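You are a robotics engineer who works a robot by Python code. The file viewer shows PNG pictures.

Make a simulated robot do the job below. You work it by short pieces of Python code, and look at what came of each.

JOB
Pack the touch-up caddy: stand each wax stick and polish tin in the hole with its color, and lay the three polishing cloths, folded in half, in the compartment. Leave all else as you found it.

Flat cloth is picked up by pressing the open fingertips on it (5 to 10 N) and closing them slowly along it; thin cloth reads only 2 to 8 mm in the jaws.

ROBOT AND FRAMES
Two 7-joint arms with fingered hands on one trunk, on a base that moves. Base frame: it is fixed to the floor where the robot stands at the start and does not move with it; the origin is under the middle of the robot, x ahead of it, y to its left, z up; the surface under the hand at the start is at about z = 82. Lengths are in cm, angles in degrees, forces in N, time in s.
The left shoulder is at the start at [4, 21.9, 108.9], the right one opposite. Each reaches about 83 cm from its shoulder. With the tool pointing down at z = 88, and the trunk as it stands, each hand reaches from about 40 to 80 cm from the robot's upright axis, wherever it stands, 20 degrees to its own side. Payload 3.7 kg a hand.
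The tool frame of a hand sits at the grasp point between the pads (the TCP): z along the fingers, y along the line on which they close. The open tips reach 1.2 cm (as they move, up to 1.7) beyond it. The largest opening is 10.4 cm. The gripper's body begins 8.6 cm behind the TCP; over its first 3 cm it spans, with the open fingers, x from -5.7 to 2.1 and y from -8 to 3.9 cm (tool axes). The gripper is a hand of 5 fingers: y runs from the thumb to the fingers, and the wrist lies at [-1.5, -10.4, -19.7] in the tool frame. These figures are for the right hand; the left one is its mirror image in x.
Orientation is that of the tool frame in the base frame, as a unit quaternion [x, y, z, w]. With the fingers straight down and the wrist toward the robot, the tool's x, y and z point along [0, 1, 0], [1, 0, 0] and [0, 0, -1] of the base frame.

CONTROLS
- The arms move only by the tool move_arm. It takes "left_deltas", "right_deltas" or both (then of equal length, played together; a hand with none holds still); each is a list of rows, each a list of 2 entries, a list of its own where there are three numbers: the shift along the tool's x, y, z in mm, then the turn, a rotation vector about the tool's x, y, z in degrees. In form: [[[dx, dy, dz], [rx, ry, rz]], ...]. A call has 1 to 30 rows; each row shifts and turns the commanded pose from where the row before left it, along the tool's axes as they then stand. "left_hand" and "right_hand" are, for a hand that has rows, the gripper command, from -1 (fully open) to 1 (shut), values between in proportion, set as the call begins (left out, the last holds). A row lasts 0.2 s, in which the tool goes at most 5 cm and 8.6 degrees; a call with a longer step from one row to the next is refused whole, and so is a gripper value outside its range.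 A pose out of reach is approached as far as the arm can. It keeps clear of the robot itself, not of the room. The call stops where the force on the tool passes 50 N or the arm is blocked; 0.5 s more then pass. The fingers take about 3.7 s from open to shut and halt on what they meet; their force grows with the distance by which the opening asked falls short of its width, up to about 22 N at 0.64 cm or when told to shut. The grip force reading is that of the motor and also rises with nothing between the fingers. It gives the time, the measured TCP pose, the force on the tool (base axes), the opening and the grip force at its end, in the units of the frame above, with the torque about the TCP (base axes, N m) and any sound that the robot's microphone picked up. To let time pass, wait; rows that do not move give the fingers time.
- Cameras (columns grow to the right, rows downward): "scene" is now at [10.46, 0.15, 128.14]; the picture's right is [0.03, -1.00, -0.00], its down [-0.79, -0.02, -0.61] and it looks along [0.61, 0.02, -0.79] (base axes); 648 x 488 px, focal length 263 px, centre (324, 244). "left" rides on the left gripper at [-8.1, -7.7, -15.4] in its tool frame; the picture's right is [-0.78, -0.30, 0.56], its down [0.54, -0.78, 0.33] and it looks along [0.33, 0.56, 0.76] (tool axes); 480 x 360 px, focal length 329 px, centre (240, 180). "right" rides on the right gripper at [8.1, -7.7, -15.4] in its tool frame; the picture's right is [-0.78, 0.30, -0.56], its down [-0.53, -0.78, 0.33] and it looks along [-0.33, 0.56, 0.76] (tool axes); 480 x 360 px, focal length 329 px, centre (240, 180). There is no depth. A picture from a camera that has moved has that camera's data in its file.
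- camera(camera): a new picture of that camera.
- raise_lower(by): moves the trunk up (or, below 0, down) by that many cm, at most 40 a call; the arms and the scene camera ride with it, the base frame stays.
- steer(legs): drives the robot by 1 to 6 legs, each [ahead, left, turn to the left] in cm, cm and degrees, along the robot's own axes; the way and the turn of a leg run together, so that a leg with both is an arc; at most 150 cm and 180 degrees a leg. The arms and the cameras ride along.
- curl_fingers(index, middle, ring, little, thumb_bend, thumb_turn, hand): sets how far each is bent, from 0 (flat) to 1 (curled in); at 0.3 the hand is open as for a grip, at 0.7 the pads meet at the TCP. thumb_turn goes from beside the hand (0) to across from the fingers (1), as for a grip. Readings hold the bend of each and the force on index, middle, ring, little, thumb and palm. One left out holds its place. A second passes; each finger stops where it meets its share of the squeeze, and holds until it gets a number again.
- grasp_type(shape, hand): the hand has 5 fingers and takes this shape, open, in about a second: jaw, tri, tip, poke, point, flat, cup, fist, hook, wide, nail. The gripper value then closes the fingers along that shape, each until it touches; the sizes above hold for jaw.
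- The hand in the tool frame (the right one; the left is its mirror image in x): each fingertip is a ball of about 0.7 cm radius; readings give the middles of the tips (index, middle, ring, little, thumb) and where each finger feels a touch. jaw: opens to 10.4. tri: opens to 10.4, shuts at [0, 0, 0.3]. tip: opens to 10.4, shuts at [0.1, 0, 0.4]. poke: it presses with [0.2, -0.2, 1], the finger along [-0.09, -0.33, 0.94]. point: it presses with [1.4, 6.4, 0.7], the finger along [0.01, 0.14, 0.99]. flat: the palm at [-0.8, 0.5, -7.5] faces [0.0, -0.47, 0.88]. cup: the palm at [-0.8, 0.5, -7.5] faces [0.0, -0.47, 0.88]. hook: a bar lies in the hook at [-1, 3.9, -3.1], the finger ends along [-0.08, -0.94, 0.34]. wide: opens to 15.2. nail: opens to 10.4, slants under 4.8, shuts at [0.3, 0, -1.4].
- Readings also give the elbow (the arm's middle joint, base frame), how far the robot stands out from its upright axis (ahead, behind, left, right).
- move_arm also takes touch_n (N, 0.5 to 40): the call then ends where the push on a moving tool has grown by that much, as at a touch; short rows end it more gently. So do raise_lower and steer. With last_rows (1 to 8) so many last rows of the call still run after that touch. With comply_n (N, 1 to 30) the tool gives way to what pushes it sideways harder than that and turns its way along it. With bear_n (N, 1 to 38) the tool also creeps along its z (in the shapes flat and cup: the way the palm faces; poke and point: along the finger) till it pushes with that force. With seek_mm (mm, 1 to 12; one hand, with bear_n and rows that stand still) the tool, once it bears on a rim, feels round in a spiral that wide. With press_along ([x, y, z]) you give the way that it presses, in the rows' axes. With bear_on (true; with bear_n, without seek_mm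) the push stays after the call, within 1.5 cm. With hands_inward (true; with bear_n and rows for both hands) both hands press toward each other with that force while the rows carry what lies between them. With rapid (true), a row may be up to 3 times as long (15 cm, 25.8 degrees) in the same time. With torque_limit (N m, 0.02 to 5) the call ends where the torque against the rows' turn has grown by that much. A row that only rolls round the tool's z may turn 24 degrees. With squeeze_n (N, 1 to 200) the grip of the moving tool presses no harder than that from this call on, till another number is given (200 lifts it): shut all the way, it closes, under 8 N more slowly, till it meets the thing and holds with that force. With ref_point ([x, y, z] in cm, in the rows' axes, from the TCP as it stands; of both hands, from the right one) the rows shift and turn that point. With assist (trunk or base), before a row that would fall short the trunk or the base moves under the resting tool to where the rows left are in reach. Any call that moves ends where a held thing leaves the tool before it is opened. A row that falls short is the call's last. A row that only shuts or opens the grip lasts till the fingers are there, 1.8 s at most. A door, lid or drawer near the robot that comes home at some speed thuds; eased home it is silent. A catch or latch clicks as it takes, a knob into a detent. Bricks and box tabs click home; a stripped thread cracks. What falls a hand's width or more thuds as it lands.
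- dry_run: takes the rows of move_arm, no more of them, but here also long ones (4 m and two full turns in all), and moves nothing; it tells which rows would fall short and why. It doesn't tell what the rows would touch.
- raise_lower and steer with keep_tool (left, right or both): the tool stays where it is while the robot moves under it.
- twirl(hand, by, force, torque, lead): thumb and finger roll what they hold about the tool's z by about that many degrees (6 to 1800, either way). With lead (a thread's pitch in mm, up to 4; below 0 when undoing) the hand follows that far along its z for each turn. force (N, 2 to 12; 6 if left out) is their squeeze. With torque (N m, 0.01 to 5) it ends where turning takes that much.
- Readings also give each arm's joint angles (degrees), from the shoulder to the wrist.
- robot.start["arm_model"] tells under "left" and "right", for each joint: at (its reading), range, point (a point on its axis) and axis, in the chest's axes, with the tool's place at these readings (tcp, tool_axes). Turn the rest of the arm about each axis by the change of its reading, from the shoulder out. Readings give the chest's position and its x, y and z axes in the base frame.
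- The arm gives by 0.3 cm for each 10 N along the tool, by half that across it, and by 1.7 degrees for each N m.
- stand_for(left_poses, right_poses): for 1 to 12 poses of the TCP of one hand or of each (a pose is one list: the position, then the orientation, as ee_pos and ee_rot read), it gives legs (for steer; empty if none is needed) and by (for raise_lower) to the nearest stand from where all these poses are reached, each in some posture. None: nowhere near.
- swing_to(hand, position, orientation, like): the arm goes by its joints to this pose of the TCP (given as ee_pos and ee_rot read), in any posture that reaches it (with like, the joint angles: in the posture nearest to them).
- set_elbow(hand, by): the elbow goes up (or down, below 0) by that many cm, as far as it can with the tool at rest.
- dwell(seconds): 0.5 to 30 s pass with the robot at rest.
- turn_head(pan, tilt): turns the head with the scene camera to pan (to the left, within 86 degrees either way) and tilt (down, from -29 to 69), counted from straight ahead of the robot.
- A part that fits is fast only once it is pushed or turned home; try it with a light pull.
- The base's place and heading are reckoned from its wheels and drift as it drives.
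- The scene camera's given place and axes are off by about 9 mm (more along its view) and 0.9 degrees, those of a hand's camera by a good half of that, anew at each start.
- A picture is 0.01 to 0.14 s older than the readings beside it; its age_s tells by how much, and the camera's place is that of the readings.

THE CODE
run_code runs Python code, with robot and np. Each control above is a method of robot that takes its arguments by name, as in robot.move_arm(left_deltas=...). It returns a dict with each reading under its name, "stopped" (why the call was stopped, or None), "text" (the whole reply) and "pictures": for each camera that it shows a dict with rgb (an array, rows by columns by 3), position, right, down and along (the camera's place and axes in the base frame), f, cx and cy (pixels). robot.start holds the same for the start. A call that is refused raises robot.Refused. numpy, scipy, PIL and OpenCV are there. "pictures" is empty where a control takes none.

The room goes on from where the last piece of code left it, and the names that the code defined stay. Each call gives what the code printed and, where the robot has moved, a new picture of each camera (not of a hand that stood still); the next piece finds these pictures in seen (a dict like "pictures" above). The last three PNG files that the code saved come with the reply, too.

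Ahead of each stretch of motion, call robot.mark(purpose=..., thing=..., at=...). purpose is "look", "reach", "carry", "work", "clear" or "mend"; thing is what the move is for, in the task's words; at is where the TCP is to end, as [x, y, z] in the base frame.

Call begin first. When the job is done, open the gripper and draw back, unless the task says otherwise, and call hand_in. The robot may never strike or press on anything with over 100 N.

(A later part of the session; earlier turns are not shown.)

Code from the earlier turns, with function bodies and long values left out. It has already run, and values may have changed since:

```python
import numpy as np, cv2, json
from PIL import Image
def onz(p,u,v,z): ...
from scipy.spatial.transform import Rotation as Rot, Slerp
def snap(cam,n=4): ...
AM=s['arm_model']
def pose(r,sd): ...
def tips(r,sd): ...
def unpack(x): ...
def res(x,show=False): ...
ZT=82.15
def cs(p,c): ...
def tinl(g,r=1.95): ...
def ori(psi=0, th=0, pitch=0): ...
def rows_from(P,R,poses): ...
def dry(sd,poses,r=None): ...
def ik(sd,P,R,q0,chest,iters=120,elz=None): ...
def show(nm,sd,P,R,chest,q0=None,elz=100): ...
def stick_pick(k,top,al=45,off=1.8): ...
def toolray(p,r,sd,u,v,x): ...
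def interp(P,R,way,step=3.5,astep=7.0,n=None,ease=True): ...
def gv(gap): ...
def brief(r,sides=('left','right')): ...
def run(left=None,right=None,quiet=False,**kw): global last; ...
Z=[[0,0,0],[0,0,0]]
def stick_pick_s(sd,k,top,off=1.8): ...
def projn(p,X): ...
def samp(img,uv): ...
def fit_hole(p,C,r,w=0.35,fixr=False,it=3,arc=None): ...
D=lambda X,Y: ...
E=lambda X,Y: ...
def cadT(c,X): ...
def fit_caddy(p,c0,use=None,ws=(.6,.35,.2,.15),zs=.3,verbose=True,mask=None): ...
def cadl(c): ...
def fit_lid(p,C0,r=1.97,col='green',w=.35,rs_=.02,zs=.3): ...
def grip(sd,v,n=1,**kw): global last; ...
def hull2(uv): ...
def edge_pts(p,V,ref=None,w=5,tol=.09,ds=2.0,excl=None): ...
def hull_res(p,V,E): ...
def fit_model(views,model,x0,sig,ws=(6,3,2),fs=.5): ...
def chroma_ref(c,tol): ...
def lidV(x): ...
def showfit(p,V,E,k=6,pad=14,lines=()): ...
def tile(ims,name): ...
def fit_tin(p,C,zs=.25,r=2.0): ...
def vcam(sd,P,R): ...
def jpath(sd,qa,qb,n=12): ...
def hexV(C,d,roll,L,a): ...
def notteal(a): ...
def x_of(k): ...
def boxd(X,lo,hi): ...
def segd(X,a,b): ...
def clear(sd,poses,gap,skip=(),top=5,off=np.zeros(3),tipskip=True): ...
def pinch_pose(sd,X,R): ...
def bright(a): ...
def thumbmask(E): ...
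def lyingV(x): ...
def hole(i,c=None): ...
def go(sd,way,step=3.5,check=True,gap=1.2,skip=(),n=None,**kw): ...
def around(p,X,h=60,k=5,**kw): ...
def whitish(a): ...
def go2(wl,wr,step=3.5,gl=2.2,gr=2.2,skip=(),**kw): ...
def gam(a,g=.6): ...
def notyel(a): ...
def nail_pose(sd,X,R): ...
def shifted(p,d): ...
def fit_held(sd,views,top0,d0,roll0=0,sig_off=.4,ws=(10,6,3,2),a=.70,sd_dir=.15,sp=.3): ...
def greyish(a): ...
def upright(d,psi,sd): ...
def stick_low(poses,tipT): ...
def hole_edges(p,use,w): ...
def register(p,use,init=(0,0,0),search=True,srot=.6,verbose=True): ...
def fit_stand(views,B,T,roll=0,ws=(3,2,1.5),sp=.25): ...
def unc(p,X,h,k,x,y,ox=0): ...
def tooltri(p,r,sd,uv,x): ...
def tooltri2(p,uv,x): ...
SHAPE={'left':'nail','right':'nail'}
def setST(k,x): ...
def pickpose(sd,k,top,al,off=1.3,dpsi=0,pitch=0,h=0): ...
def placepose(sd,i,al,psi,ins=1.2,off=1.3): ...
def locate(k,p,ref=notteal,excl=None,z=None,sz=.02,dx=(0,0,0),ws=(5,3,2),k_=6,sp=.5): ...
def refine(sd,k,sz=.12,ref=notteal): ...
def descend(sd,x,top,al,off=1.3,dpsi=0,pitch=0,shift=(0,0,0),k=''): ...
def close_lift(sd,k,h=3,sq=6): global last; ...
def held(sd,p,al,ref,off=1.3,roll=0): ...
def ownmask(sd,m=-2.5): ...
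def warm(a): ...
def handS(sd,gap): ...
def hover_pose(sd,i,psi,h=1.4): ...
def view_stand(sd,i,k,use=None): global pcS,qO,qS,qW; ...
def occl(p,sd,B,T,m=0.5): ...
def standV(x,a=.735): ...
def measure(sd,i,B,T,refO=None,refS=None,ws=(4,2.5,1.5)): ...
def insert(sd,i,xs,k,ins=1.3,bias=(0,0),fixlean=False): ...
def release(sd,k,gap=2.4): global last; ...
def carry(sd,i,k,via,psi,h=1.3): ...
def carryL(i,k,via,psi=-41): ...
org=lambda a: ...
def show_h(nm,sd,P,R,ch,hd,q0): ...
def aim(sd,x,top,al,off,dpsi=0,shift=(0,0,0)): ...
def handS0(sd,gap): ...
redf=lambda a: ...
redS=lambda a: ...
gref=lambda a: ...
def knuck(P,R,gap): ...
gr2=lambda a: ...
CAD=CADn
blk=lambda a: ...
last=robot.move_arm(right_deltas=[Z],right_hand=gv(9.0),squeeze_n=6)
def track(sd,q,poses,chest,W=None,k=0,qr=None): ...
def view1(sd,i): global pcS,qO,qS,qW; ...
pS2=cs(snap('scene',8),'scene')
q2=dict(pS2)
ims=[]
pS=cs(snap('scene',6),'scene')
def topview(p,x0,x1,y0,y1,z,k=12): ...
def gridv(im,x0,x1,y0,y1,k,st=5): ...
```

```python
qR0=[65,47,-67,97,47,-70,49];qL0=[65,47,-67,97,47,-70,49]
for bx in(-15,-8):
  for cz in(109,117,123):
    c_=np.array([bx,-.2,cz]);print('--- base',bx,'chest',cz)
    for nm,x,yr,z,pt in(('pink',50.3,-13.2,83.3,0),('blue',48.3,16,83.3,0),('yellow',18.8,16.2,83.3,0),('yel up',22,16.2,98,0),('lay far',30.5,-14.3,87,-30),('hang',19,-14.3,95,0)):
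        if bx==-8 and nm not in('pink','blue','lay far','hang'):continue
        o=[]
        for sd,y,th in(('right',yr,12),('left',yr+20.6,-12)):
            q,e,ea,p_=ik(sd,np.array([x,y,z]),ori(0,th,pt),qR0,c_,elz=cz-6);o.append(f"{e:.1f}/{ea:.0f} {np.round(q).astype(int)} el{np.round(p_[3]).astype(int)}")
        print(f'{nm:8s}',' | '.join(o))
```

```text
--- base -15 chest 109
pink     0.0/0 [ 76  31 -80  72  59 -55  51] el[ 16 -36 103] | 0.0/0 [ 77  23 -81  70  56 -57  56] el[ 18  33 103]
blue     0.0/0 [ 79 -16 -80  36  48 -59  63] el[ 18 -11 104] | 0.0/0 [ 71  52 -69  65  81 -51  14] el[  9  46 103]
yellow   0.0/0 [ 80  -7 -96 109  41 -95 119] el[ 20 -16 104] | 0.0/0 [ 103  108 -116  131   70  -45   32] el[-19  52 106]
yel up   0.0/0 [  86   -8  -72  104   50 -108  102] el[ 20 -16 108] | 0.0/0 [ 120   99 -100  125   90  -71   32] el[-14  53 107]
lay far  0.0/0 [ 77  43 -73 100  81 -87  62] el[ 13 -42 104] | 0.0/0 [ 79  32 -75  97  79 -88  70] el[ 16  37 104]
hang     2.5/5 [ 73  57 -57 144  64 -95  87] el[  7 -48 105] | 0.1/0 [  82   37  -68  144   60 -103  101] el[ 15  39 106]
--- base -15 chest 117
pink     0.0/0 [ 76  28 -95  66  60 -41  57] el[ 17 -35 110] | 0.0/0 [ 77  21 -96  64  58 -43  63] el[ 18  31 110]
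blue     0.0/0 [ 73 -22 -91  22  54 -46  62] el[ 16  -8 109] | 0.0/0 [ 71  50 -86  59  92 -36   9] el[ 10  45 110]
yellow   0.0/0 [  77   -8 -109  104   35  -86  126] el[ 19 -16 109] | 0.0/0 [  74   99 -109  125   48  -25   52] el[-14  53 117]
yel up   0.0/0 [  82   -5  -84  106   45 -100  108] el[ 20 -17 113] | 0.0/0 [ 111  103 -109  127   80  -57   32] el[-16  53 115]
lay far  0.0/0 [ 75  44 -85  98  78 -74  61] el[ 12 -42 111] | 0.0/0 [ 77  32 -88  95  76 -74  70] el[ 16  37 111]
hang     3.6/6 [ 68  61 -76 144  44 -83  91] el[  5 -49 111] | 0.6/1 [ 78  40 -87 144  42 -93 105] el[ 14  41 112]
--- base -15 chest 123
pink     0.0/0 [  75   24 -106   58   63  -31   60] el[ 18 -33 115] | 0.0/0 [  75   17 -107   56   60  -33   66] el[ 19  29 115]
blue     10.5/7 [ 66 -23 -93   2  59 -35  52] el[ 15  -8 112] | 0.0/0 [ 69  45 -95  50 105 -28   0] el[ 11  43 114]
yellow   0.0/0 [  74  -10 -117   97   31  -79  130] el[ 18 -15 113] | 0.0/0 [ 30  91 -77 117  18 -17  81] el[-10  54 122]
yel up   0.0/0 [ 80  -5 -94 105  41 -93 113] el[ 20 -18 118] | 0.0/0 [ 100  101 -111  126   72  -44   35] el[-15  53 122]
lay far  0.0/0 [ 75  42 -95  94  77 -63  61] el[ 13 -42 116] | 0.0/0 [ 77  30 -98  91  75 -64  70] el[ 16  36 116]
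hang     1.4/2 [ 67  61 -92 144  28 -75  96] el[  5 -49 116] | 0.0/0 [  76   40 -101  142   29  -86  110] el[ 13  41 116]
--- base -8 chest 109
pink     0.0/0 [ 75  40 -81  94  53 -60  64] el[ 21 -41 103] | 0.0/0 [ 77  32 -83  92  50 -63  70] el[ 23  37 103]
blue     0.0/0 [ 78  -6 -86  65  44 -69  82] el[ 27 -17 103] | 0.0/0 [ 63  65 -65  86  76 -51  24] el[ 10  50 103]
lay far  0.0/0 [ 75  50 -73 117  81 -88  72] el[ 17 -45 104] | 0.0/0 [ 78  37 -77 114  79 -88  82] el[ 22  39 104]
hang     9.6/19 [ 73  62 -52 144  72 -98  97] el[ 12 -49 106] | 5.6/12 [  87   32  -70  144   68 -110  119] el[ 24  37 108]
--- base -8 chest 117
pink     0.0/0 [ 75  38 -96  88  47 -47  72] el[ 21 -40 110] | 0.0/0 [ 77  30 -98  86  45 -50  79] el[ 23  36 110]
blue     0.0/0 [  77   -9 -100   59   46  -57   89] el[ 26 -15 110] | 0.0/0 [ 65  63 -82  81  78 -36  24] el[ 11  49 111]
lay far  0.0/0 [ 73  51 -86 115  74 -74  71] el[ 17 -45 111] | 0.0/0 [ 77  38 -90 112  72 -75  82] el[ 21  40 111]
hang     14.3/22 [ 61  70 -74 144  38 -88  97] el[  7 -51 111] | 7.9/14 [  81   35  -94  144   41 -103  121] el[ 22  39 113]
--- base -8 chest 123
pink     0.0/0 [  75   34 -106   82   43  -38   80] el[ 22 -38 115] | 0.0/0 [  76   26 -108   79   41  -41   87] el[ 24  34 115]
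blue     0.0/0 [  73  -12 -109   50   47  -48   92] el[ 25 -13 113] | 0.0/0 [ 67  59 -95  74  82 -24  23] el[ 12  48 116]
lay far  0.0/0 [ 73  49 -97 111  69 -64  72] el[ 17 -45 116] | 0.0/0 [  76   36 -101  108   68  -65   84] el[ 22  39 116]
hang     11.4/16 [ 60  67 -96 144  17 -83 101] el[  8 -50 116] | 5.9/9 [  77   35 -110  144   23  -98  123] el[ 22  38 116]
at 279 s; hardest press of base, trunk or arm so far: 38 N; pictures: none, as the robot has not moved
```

```python
def pair(x,yc,z,pitch=0,w=20.6,th=(12,12),yaw=0):
    """poses (left,right) with the pinch points (0.4 along the tool z) at x, yc +- w/2, z"""
    o=[];Rz=Rot.from_euler('z',yaw,degrees=True).as_matrix()
    for sg,t_ in((1,th[0]),(-1,th[1])):
        R=ori(yaw,-sg*t_,pitch);o.append((np.array([x,yc,z])+Rz@[0,sg*w/2,0]-R@[0,0,.4],R))
    return o
def sim(sd,q,ps,c_):
    o=track(sd,q,ps,c_);Q=np.array([a for a,b in o]);E=np.array([b[3] for a,b in o]);rg=np.array(AM[sd]['range'])
    m=np.minimum(Q-rg[:,0],rg[:,1]-Q).min(0);print('  ',sd,'margin',m.round().astype(int),'elbow z',E[:,2].min().round(),E[:,2].max().round(),'end q',Q[-1].round().astype(int),'el',E[-1].round());return Q[-1]
for cz in(115,118,121):
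    c_=np.array([-14.9,-.2,cz]);print('chest',cz)
    for i,sd in enumerate(('left','right')):
        P,R=pose(last,sd);P=P+[0,0,cz-109.08];q=last[sd+'_joint angles']
        q=sim(sd,q,interp(P,R,[pair(50.3,-2.9,88)[i],pair(50.3,-2.9,83)[i]],n=40),c_)
        W=[pair(49,-2.9,92),pair(42,-3.3,98,-5),pair(24,-3.9,98,-10),pair(17,-3.9,95.5,-12),pair(19.5,-3.9,92,-15),pair(24,-3.9,89,-20),pair(28.3,-3.9,86.8,-25)]
        q=sim(sd,q,interp(*pair(50.3,-2.9,83)[i],[w_[i] for w_ in W],n=60),c_)
```

```text
chest 115
   left margin [ 86  45  52  42  23  47 110] elbow z 107.0 112.0 end q [ 79  22 -95  67  58 -46  62] el [ 18.  32. 109.]
   left margin [73 46 51  3 89 31 65] elbow z 109.0 118.0 end q [ 85  36 -96 106  75 -70  79] el [ 16.  39. 113.]
   right margin [ 78  51  37  13  24  72 110] elbow z 112.0 115.0 end q [  87   28 -110   69   69  -36   62] el [ 18. -35. 113.]
   right margin [56 51 33  0 81 45 77] elbow z 113.0 122.0 end q [  99   46 -113  109   83  -58   72] el [ 12. -43. 118.]
chest 118
   left margin [ 89  44  52  42  23  47 110] elbow z 110.0 114.0 end q [ 75  21 -95  63  56 -43  62] el [ 18.  31. 110.]
   left margin [78 44 50  3 93 32 65] elbow z 111.0 119.0 end q [ 81  36 -97 105  71 -68  79] el [ 16.  39. 114.]
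   right margin [ 81  49  36  13  24  72 109] elbow z 114.0 117.0 end q [  84   26 -111   66   67  -33   63] el [ 18. -34. 114.]
   right margin [61 50 31  0 85 47 74] elbow z 115.0 124.0 end q [  96   45 -115  108   79  -54   73] el [ 13. -43. 120.]
chest 121
   left margin [ 91  42  52  42  23  47 110] elbow z 112.0 116.0 end q [ 72  19 -95  59  55 -40  62] el [ 18.  30. 112.]
   left margin [82 43 49  3 96 32 65] elbow z 112.0 120.0 end q [ 78  35 -97 103  68 -65  79] el [ 15.  38. 115.]
   right margin [ 84  47  35  13  24  73 109] elbow z 115.0 120.0 end q [  80   24 -112   62   66  -30   63] el [ 18. -33. 115.]
   right margin [65 48 29  0 88 48 72] elbow z 116.0 126.0 end q [  92   43 -117  106   76  -51   74] el [ 13. -43. 121.]
at 279 s; hardest press of base, trunk or arm so far: 38 N; pictures: none, as the robot has not moved
```

```python
robot.mark(purpose="clear",thing="black wax stick",at=list(pose(last,'right')[0]+[0,0,6]))
last=robot.raise_lower(by=6);brief(last);print(last['chest position'])
HL,HR=pair(50.3,-2.9,90)
P,R=pose(last,'right');wr=[(np.array([24,-17,96.]),Slerp([0,1],Rot.from_matrix([R,HR[1]]))(.45).as_matrix()),HR]
P,R=pose(last,'left');wl=[HL]
robot.mark(purpose="reach",thing="pink polishing cloth",at=list(HR[0]))
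go2(wl,wr,gl=2.2,gr=2.3)
last=robot.grasp_type(shape='tip',hand='left');last=robot.grasp_type(shape='tip',hand='right');SHAPE['left']=SHAPE['right']='tip';brief(last)
```

```text
t 280.3 stopped None
left [22.07, 14.97, 100.82] F [-0.1, 0.4, 0.2] gap 2.16 grip 0.0 ff [0.1, 0.0, 0.0, 0.0, 0.0, 0.0] q [55.3, 63.3, -53.7, 103.5, 142.7, -68.6, -50.5] el [2.9, 49.39, 107.1]
   tips [[-0.2, 1.82, -1.41], [0.91, -0.35, -4.74], [2.43, -0.7, -5.63], [3.66, -0.78, -6.15], [-0.38, -1.89, -1.52]] bend [0.72, 0.93, 0.95, 0.96, 0.5, 1.0]
right [7.8, -16.02, 94.4] F [0.5, 0.6, -0.8] gap 2.32 grip 0.0 ff [0.0, 0.0, 0.0, 0.1, 0.0, 0.1] q [66.0, 90.1, -91.0, 132.3, 141.4, -42.0, -17.2] el [-9.69, -53.71, 114.29]
   tips [[0.2, 1.86, -1.25], [-0.83, -0.38, -4.82], [-2.47, -0.66, -5.53], [-3.56, -0.8, -6.12], [0.29, -1.97, -1.47]] bend [0.71, 0.93, 0.95, 0.96, 0.5, 1.0]
[-14.95, -0.05, 115.02]
14 rows; every row is in reach hands 6.5 [('table', (8.2, 0, 0)), ('wallF', (9.49, 8, 15)), ('wallL', (9.49, 8, 15))] [('up_black', (4.88, 0, 12)), ('up_gray', (5.62, 0, 0)), ('rshelf', (6.05, 9, 74))]
t 283.6 stopped None
left [50.36, 7.49, 90.45] F [-0.1, -0.2, 0.1] gap 2.16 grip 0.0 ff [0.0, 0.1, 0.0, 0.1, 0.0, 0.1] q [80.8, 25.4, -84.6, 73.2, 57.7, -57.2, 59.3] el [18.4, 33.38, 110.5]
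   tips [[-0.2, 1.82, -1.41], [0.91, -0.35, -4.74], [2.43, -0.7, -5.63], [3.66, -0.78, -6.15], [-0.38, -1.89, -1.52]] bend [0.72, 0.93, 0.95, 0.96, 0.5, 1.0]
right [50.32, -13.14, 90.44] F [0.1, 0.4, -0.2] gap 2.32 grip 0.0 ff [0.1, 0.0, 0.0, 0.0, 0.0, 0.0] q [87.7, 31.0, -96.2, 73.8, 68.4, -49.1, 55.7] el [16.89, -36.8, 113.7]
   tips [[0.2, 1.86, -1.25], [-0.83, -0.38, -4.82], [-2.47, -0.66, -5.53], [-3.56, -0.8, -6.12], [0.29, -1.97, -1.47]] bend [0.71, 0.93, 0.95, 0.96, 0.5, 1.0]
t 285.6 stopped None
left [50.32, 7.5, 90.46] F [0.1, 0.3, 0.2] gap 9.21 grip 0.1 ff [0.1, 0.0, 0.0, 0.0, 0.1, 0.0] q [80.8, 25.5, -84.6, 73.3, 57.7, -57.1, 59.2] el [18.4, 33.52, 110.5]
   tips [[-0.01, 5.88, 0.29], [0.96, -0.34, -4.7], [2.43, -0.7, -5.63], [3.66, -0.78, -6.15], [-0.07, -5.84, 0.19]] bend [0.3, 0.93, 0.95, 0.96, 0.35, 0.97]
right [50.36, -13.13, 90.46] F [0.3, 0.2, -0.4] gap 9.69 grip 0.1 ff [0.0, 0.0, 0.0, 0.0, 0.1, 0.0] q [87.6, 31.0, -96.2, 73.8, 68.1, -48.9, 55.8] el [16.91, -36.81, 113.7]
   tips [[0.13, 5.59, 0.22], [-0.83, -0.38, -4.82], [-2.47, -0.66, -5.53], [-3.56, -0.8, -6.12], [0.23, -5.67, 0.27]] bend [0.31, 0.93, 0.95, 0.96, 0.33, 1.0]
at 286 s; hardest press of base, trunk or arm so far: 38 N; pictures: scene, right, left
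```

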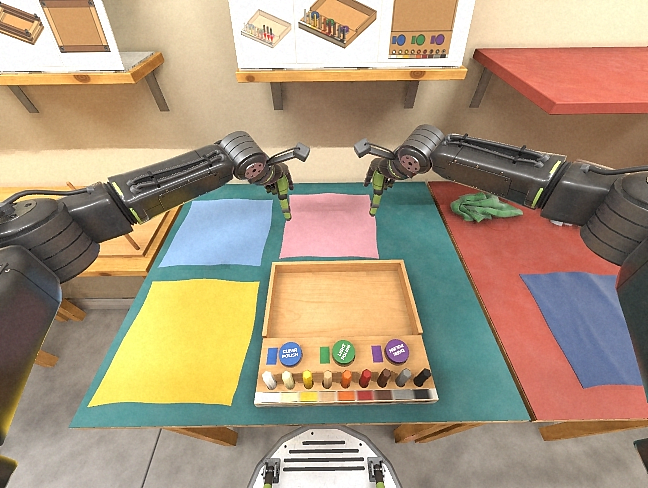

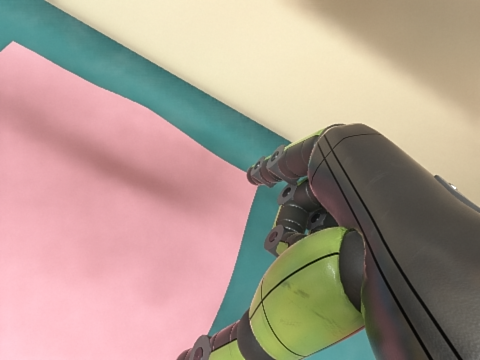

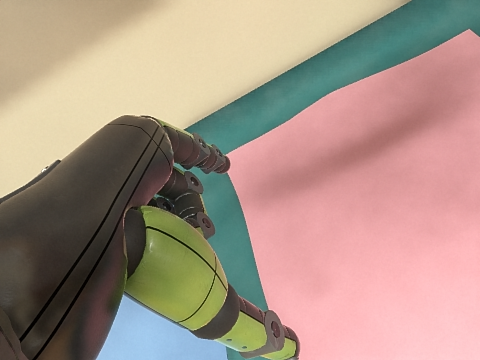

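```python
pS=cs(snap('scene',6),'scene');pL=cs(snap('left',2),'left');pR=cs(snap('right',2),'right')
k=16;box=(33,67,-19,14)
ims=[gridv(topview(p,*box,z,k),*box,k) for p,z in((pL,82.35),(pS,ZT+.1),(pR,82.0))]
tile(ims,'a.png')
box2=(2,65,10,44);Image.fromarray(gridv(topview(pS,*box2,ZT+.1,16),*box2,16)).save('b.png')
print('L far-right corner',onz(pL,470,29,82.35),'R far-left corner',onz(pR,13,41,82.0))
```

```text
L far-right corner [ 62.43 -15.35  82.35] R far-left corner [62.26  9.07 82.  ]
at 291 s; hardest press of base, trunk or arm so far: 38 N; pictures: a.png, b.png
```

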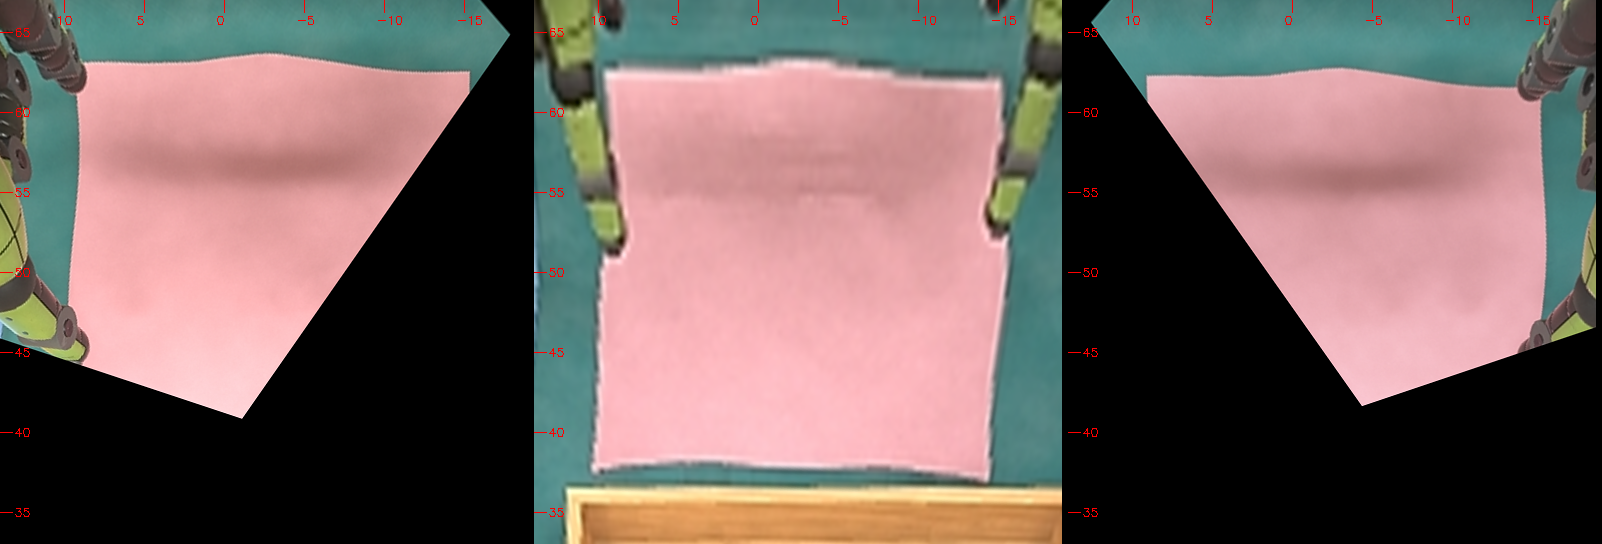

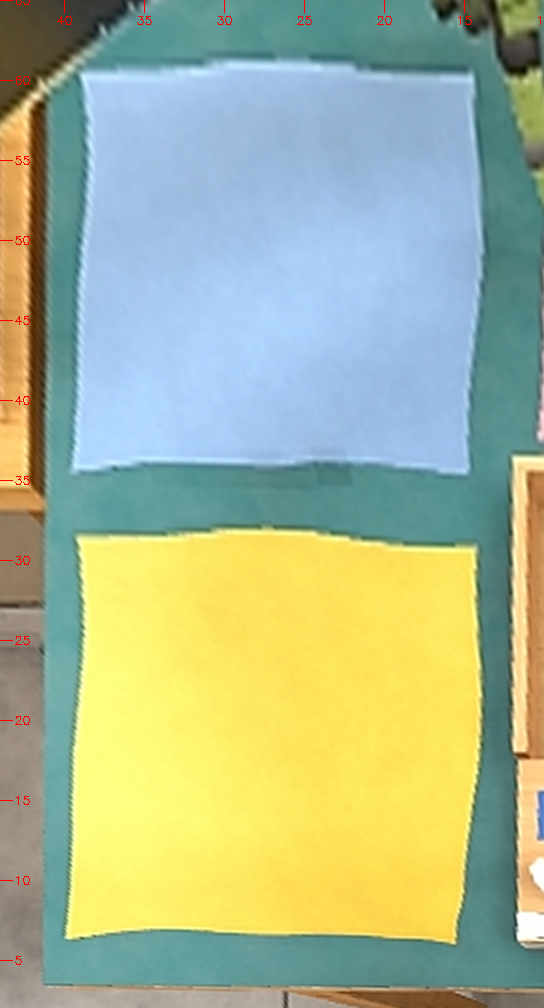

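```python
def hpose(sd,X,th=12,pitch=0,yaw=0,zt=.7):
    R=ori(yaw,-th if sd=='left' else th,pitch);return (np.array(X,float)-R@[0,0,zt],R)
GLp=hpose('left',[50.8,7.35,83.2],yaw=-1.7);GRp=hpose('right',[49.2,-13.65,82.7],yaw=-1.7)
def up(p_,h): return (p_[0]-p_[1][:,2]*h,p_[1])
robot.mark(purpose="reach",thing="pink polishing cloth",at=list(GRp[0]))
hs=(5.5,4.5,3.6,2.8,2.1,1.5,1.1,.8,.7,.7)
run([up(GLp,h) for h in hs],[up(GRp,h) for h in hs],left_hand=gv(5.0),right_hand=gv(5.0),squeeze_n=15)
print(tips(last,'left')[[0,4]],tips(last,'right')[[0,4]])
```

```text
t 294.5 stopped None
left [50.79, 7.65, 84.58] F [-0.2, 0.2, 0.3] gap 4.9 grip 0.1 ff [0.0, 0.1, 0.1, 0.0, 0.0, 0.1] q [75.1, 23.4, -85.0, 67.2, 56.1, -50.8, 55.7] el [18.1, 32.39, 107.5]
   tips [[0.01, 3.2, 0.37], [0.96, -0.34, -4.7], [2.39, -0.65, -5.53], [3.61, -0.82, -6.22], [-0.01, -3.15, 0.31]] bend [0.51, 0.93, 0.95, 0.96, 0.51, 1.0]
right [49.13, -13.85, 84.15] F [0.2, 0.1, -0.5] gap 4.98 grip 0.1 ff [0.1, 0.0, 0.0, 0.0, 0.0, 0.1] q [82.0, 31.7, -98.9, 75.0, 59.9, -44.1, 63.7] el [16.41, -37.19, 110.82]
   tips [[-0.01, 3.18, 0.46], [-0.78, -0.42, -4.7], [-2.52, -0.66, -5.55], [-3.56, -0.8, -6.12], [0.02, -3.3, 0.32]] bend [0.5, 0.93, 0.95, 0.96, 0.5, 1.0]
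[[53.98  7.5  84.19]
 [47.64  7.66 84.3 ]] [[ 52.31 -13.86  83.69]
 [ 45.83 -13.67  83.85]]
at 295 s; hardest press of base, trunk or arm so far: 38 N; pictures: scene, right, left
```

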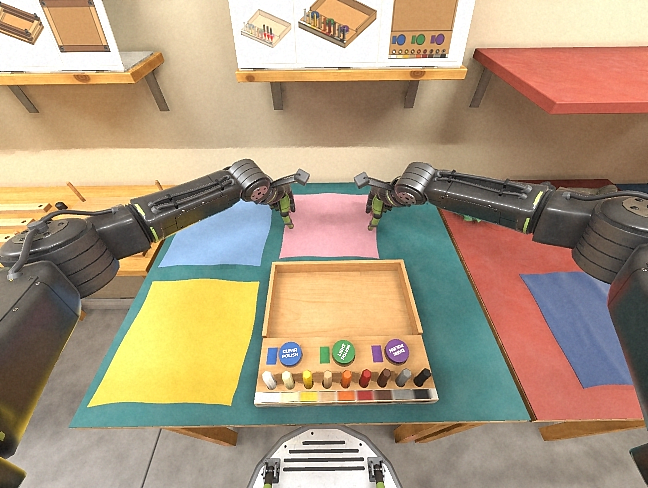

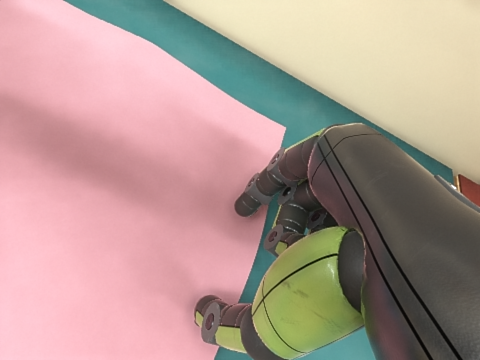

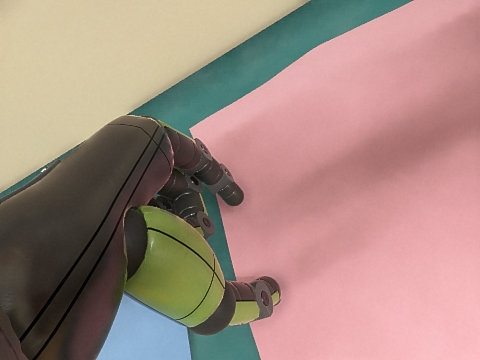

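```python
robot.mark(purpose="work",thing="pink polishing cloth",at=list(GRp[0]))
r1=[[0,0,4],[-1.0,0,0]]
last=robot.move_arm(left_deltas=[r1]+[Z]*6,right_deltas=[r1]+[Z]*6,bear_n=7);brief(last);print(last.get('left_touch'),last.get('right_touch'))
print(tips(last,'left')[[0,4]],tips(last,'right')[[0,4]]);print(last['text'][:0])
```

```text
t 296.2 stopped None
left [50.81, 7.38, 83.63] F [1.1, 1.9, 7.0] gap 4.98 grip 0.0 ff [0.0, 0.1, 0.0, 0.1, 0.0, 0.1] q [73.7, 22.9, -84.9, 66.3, 54.6, -48.8, 56.2] el [18.0, 32.11, 106.81]
   tips [[0.01, 3.2, 0.37], [0.96, -0.34, -4.7], [2.39, -0.65, -5.53], [3.61, -0.82, -6.22], [0.16, -3.22, 0.37]] bend [0.51, 0.93, 0.95, 0.96, 0.52, 1.0]
right [49.14, -13.56, 83.13] F [0.2, -1.1, 7.7] gap 5.01 grip 0.0 ff [0.0, 0.0, 0.0, 0.0, 7.1, 0.0] q [80.5, 31.1, -98.8, 74.1, 57.7, -42.8, 64.7] el [16.38, -36.9, 110.01]
   tips [[-0.01, 3.18, 0.46], [-0.78, -0.42, -4.7], [-2.52, -0.66, -5.55], [-3.56, -0.8, -6.12], [0.02, -3.3, 0.32]] bend [0.5, 0.93, 0.95, 0.96, 0.52, 1.0]
None [None, None, None, None, [-0.55, -3.48, 1.1]]
[[54.01  7.22 83.29]
 [47.6   7.55 83.21]] [[ 52.33 -13.57  82.71]
 [ 45.85 -13.38  82.78]]
at 296 s; hardest press of base, trunk or arm so far: 38 N; pictures: scene, right, left
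```

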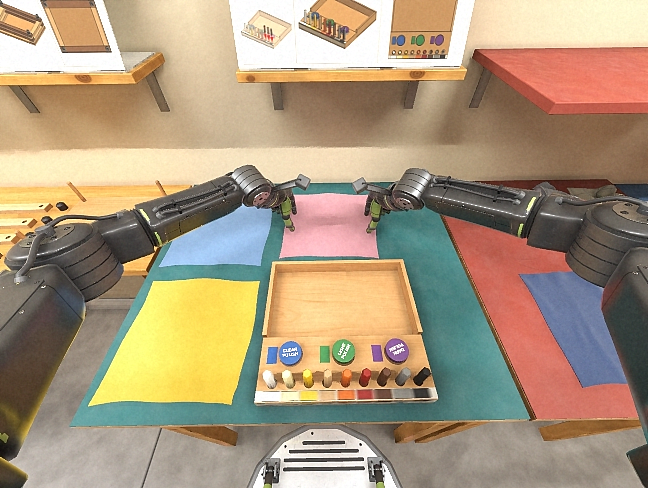

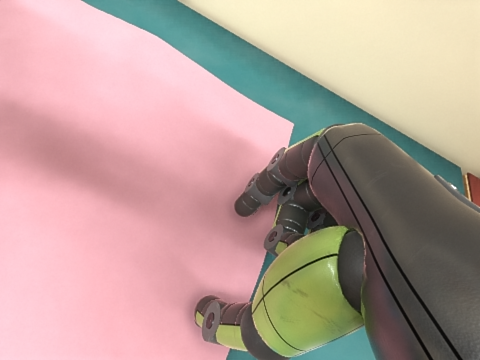

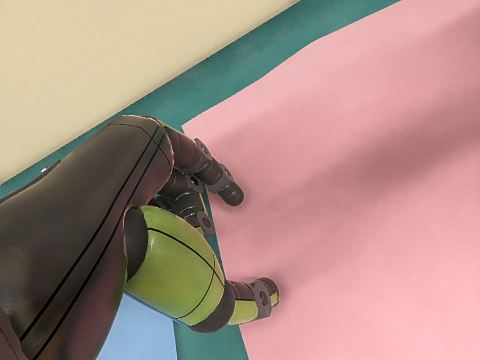

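```python
for sd in('left','right'): print(sd,last[sd+'_ft_torque'],last[sd+'_contact_force'],last.get(sd+'_mean force'))
pL=cs(snap('left',2),'left');pR=cs(snap('right',2),'right')
tile([around(pL,pose(last,'left')[0],90,4),around(pR,pose(last,'right')[0],90,4)],'a.png')
r=robot.camera(camera='left');print([k for k in r.keys()][:8])
```

```text
left [0.03, 0.24, -0.06] [1.1, 1.9, 7.0] [0.63, 1.21, 4.73]
right [-0.05, 0.27, 0.04] [0.2, -1.1, 7.7] [-0.12, -0.84, 4.88]
['stopped', 'text', 'taken', 'pictures']
at 296 s; hardest press of base, trunk or arm so far: 38 N; pictures: a.png
```

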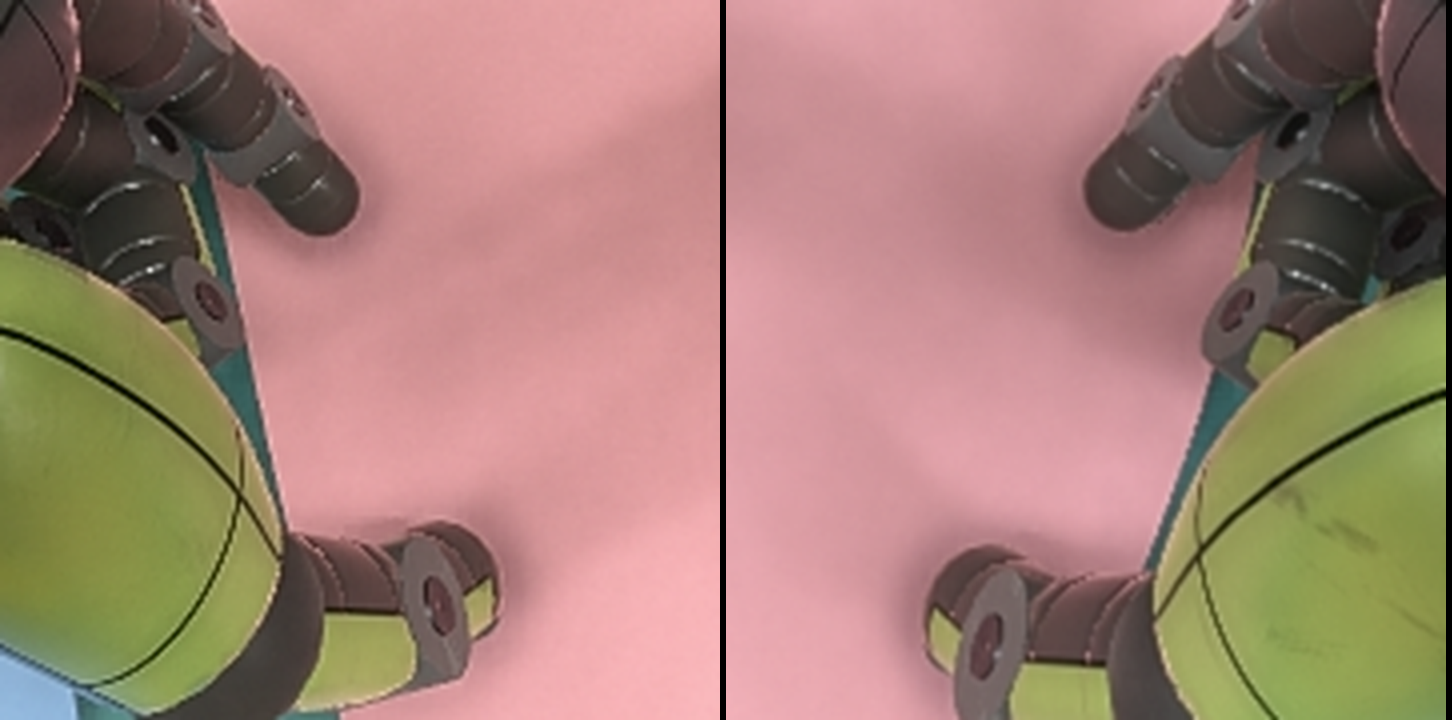

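```python
r1=[[0,0,0],[2.0,0,0]]
last=robot.move_arm(left_deltas=[r1]+[Z]*3,right_deltas=[r1]+[Z]*3,bear_n=7);brief(last);print(last.get('left_touch'),last.get('right_touch'))
print(tips(last,'left')[[0,4]],tips(last,'right')[[0,4]])
for sd in('left','right'): print(sd,last[sd+'_ft_torque'],last[sd+'_contact_force'])
```

```text
t 297.4 stopped None
left [50.88, 7.33, 83.63] F [-0.9, 1.1, 7.5] gap 4.87 grip 0.0 ff [0.0, 0.0, 0.1, 0.0, 0.1, 0.0] q [74.0, 22.2, -84.7, 64.9, 56.2, -49.4, 54.7] el [18.21, 31.8, 106.8]
   tips [[-0.03, 2.99, 0.43], [0.96, -0.34, -4.7], [2.39, -0.65, -5.53], [3.61, -0.82, -6.22], [0.0, -3.33, 0.21]] bend [0.51, 0.93, 0.95, 0.96, 0.51, 1.0]
right [49.18, -13.57, 83.03] F [-0.3, -0.4, 5.1] gap 4.98 grip 0.0 ff [0.0, 0.1, 0.0, 0.1, 0.0, 0.1] q [80.6, 30.4, -98.7, 72.5, 60.5, -43.3, 62.5] el [16.6, -36.5, 110.1]
   tips [[-0.01, 3.18, 0.46], [-0.78, -0.42, -4.7], [-2.52, -0.66, -5.55], [-3.56, -0.8, -6.12], [0.05, -3.32, 0.28]] bend [0.5, 0.93, 0.95, 0.96, 0.51, 1.0]
None None
[[53.86  7.12 83.19]
 [47.55  7.38 83.45]] [[ 52.35 -13.58  82.54]
 [ 45.86 -13.36  82.81]]
left [-0.03, -0.26, 0.02] [-0.9, 1.1, 7.5]
right [-0.01, -0.22, -0.03] [-0.3, -0.4, 5.1]
at 297 s; hardest press of base, trunk or arm so far: 38 N; pictures: scene
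```

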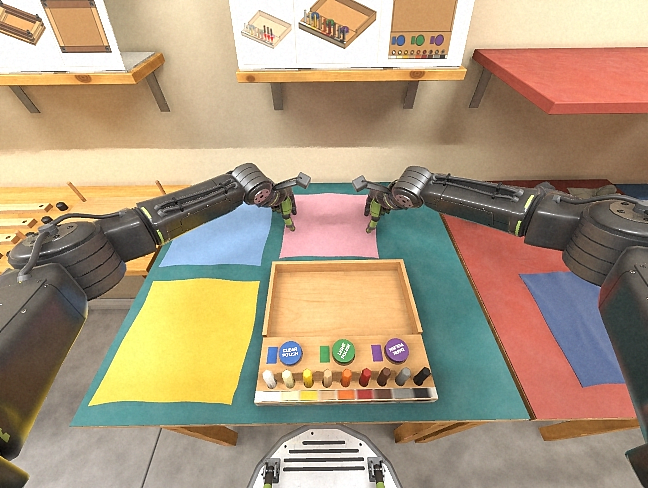

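```python
r1=[[0,0,0],[-1.0,0,0]]
last=robot.move_arm(left_deltas=[r1]+[Z]*2,right_deltas=[r1]+[Z]*2,bear_n=8)
for sd in('left','right'): print(sd,last[sd+'_ft_torque'],last[sd+'_contact_force'],last[sd+'_finger forces'],pose(last,sd)[0],tips(last,sd)[[0,4],2],np.degrees(np.arcsin(pose(last,sd)[1][2,1])))
```

```text
left [0.03, -0.08, 0.02] [-0.9, 1.0, 7.9] [0.0, 0.1, 0.0, 0.0, 0.1, 0.0] [50.81  7.32 83.58] [83.2  83.37] 0.013061191317220009
right [-0.02, 0.27, 0.04] [-0.1, -1.2, 7.9] [0.0, 0.1, 0.0, 0.0, 7.1, 0.1] [ 49.16 -13.54  83.03] [82.56 82.71] -0.26843856988216747
at 299 s; hardest press of base, trunk or arm so far: 38 N; pictures: scene
```

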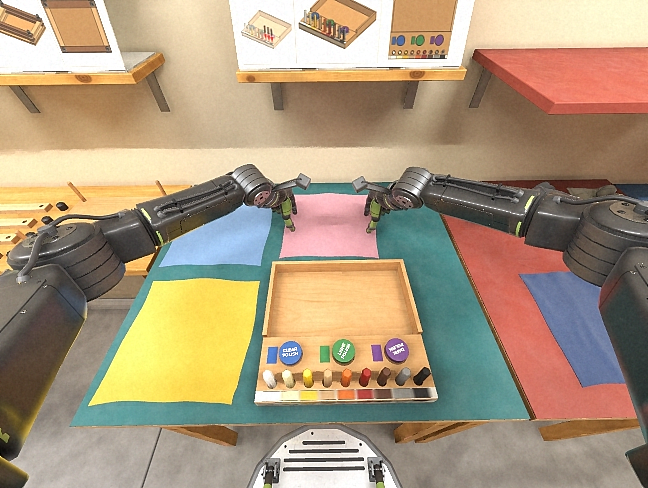

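```python
last=robot.move_arm(left_deltas=[Z]*12,right_deltas=[[[0,0,0],[.5,0,0]]]+[Z]*11,bear_n=8,left_hand=1,right_hand=1,squeeze_n=15);brief(last);print(last.get('left_touch'),last.get('right_touch'))
for sd in('left','right'): print(sd,last[sd+'_ft_torque'])
pL=cs(snap('left',1),'left');pR=cs(snap('right',1),'right');pS=cs(snap('scene',3),'scene')
tile([around(pL,pose(last,'left')[0],90,3),around(pS,np.array([50,-3,83]),65,5),around(pR,pose(last,'right')[0],90,3)],'a.png')
```

```text
t 300.5 stopped stopped in row 8 (right hand): the held thing left the tool; the commanded pose is now the measured one
left [50.76, 7.11, 83.53] F [-0.5, 0.2, 2.9] gap 1.74 grip 15.1 ff [0.1, 0.0, 0.0, 0.0, 0.1, 0.1] q [73.8, 22.4, -84.8, 66.0, 55.0, -49.5, 55.8] el [18.09, 31.91, 106.71]
   tips [[-0.35, 0.2, -0.04], [0.94, -0.47, -5.35], [2.37, -0.68, -6.13], [3.59, -0.76, -6.73], [-0.15, -1.43, 0.06]] bend [0.73, 0.98, 1.0, 1.0, 0.61, 1.0]
right [49.0, -13.45, 82.81] F [-0.2, 0.9, 1.8] gap 1.54 grip 14.9 ff [0.0, 0.1, 0.0, 0.0, 1.3, 0.0] q [80.3, 30.7, -98.6, 73.4, 59.5, -43.2, 63.3] el [16.5, -36.72, 109.9]
   tips [[0.19, 0.17, 0.01], [-0.81, -0.4, -5.46], [-2.42, -0.71, -6.25], [-3.66, -0.73, -6.81], [0.04, -1.24, 0.1]] bend [0.72, 0.98, 1.0, 1.0, 0.62, 1.0]
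None [None, None, None, None, [-0.27, -1.29, 0.93]]
left [-0.05, 0.0, 0.0]
right [0.01, 0.01, -0.02]
at 301 s; hardest press of base, trunk or arm so far: 38 N; pictures: scene, right, left, a.png
```

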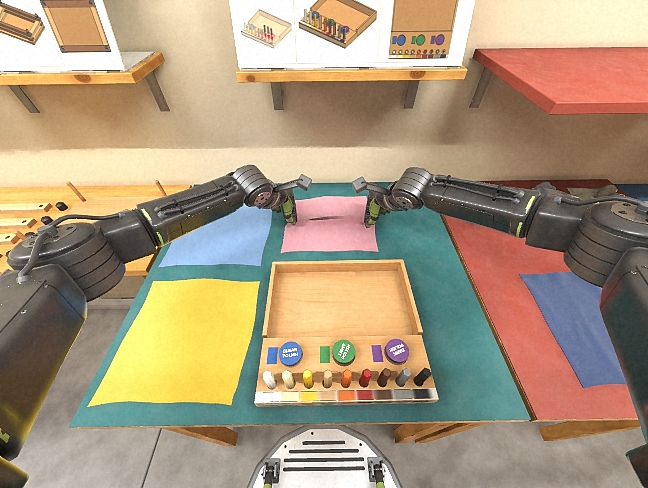

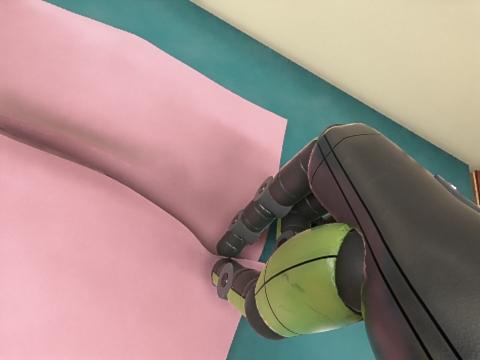

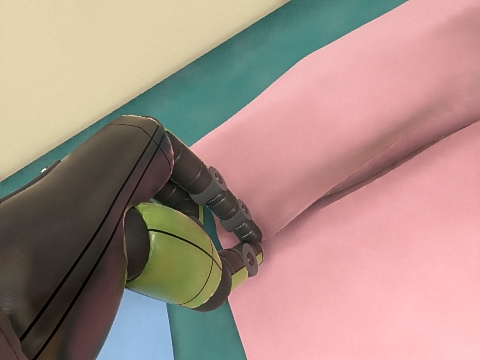

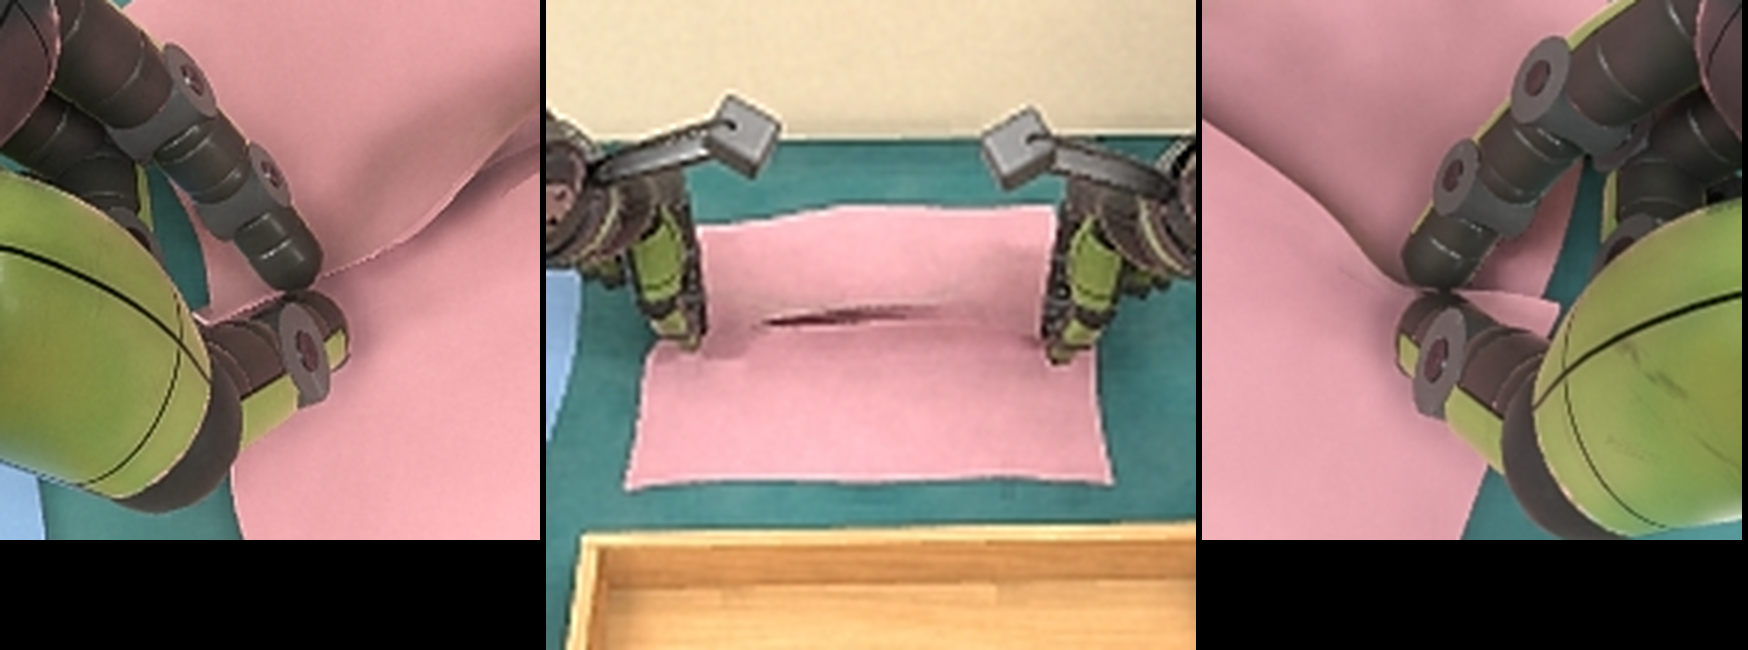

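```python
k=16;box=(33,67,-19,14)
ims=[gridv(topview(p,*box,z,k),*box,k) for p,z in((pL,82.35),(pS,ZT+.1),(pR,82.0))]
tile(ims,'a.png');print(tips(last,'left')[[0,4]],tips(last,'right')[[0,4]])
pL=cs(snap('left',4),'left');pR=cs(snap('right',4),'right')
tile([around(pL,tips(last,'left')[0],50,8),around(pR,tips(last,'right')[0],50,8)],'b.png')
```

```text
[[50.95  6.77 83.64]
 [49.33  6.99 83.51]] [[ 49.18 -13.27  82.84]
 [ 47.76 -13.36  82.73]]
at 301 s; hardest press of base, trunk or arm so far: 38 N; pictures: a.png, b.png
```

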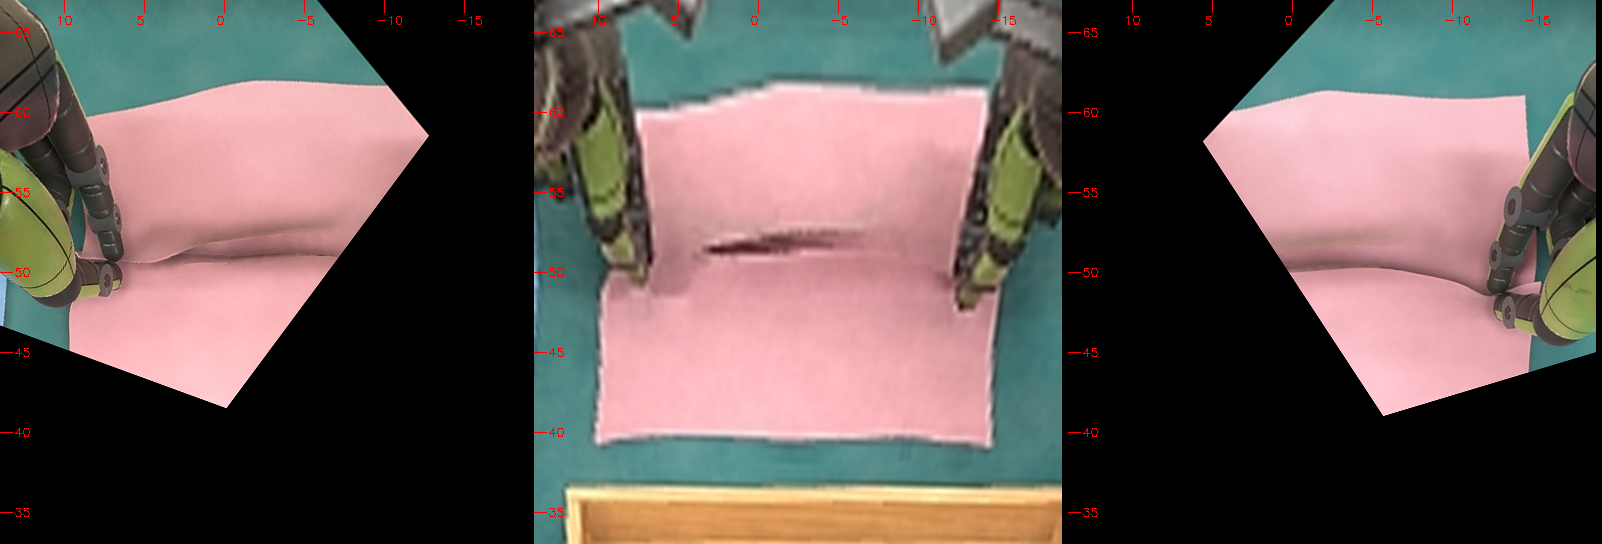

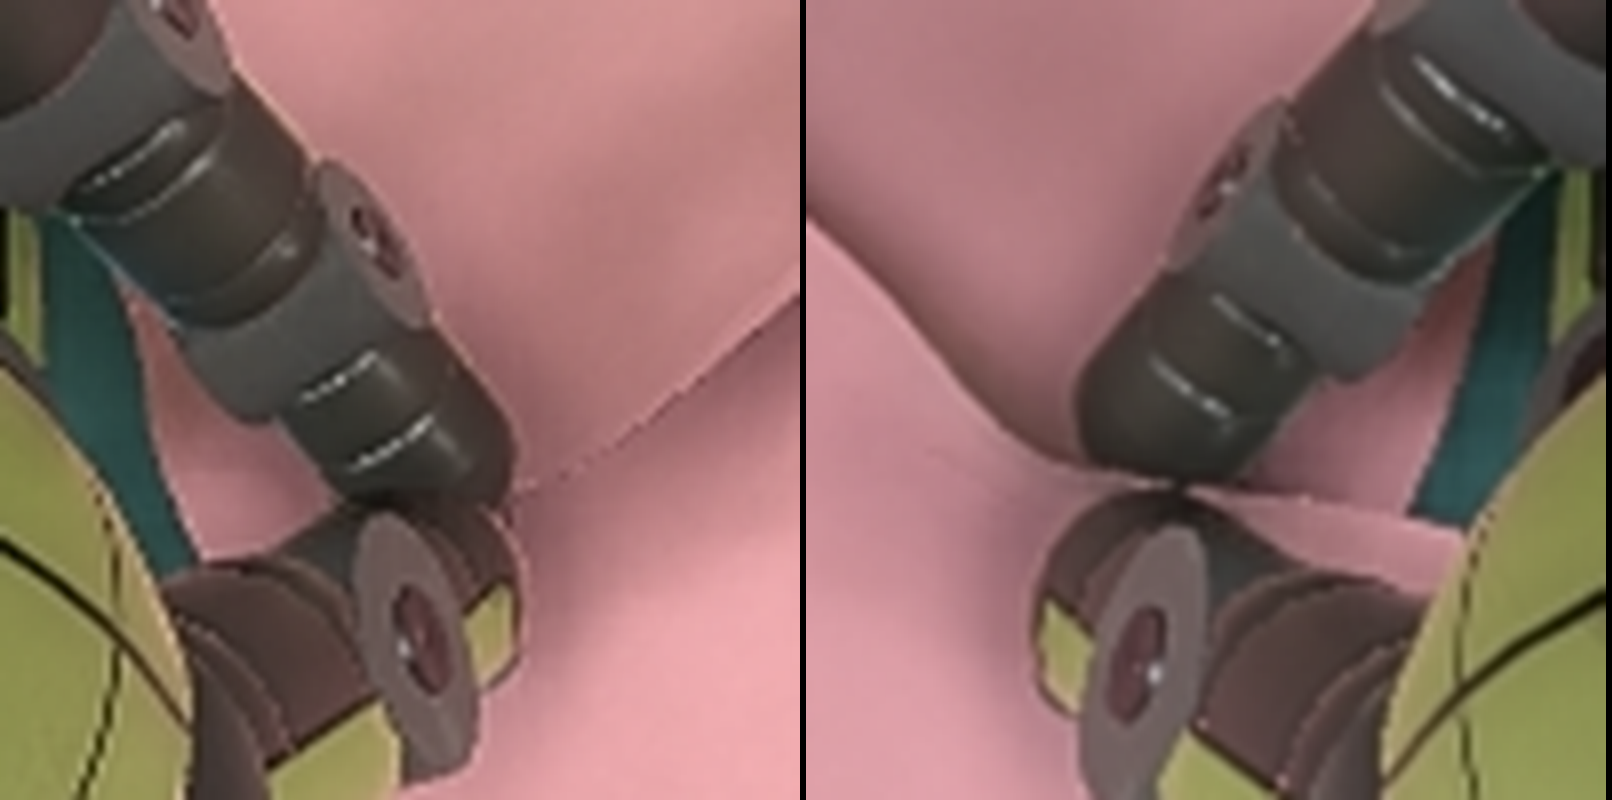

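```python
P,R=pose(last,'right');print(np.degrees(np.arcsin(R[2,1])))
robot.mark(purpose="mend",thing="pink polishing cloth",at=list(P+[1,0,0]))
R2=ori(-1.7,12,-1.1)
run(right=[(P+[0,0,.25],R),(P+[.1,0,.6],R),(P+[.3,-.1,1.0],R2),(P+[.6,-.2,1.2],R2),(P+[.8,-.2,1.2],R2),(P+[.8,-.2,1.2],R2)],right_hand=gv(4.6))
pR=cs(snap('right',2),'right');pS=cs(snap('scene',3),'scene')
ims=[gridv(topview(p,*box,z,k),*box,k) for p,z in((pS,ZT+.1),(pR,82.0))]
tile(ims+[around(pR,pose(last,'right')[0],90,3)],'a.png');print(tips(last,'right')[[0,4]])
```

```text
-0.5758144269522564
t 302.9 stopped None
right [49.87, -13.74, 83.94] F [-0.1, 0.2, -0.8] gap 4.56 grip 0.0 ff [0.0, 0.0, 0.1, 0.1, 0.0, 0.1] q [81.3, 30.0, -97.7, 71.1, 63.0, -44.2, 59.7] el [16.78, -36.39, 110.4]
   tips [[0.01, 3.01, 0.3], [-0.86, -0.48, -4.75], [-2.52, -0.64, -5.45], [-3.48, -0.73, -6.22], [-0.01, -3.08, 0.31]] bend [0.52, 0.93, 0.95, 0.96, 0.53, 1.0]
[[ 52.87 -13.75  83.59]
 [ 46.79 -13.6   83.69]]
at 303 s; hardest press of base, trunk or arm so far: 38 N; pictures: scene, right, left, a.png
```

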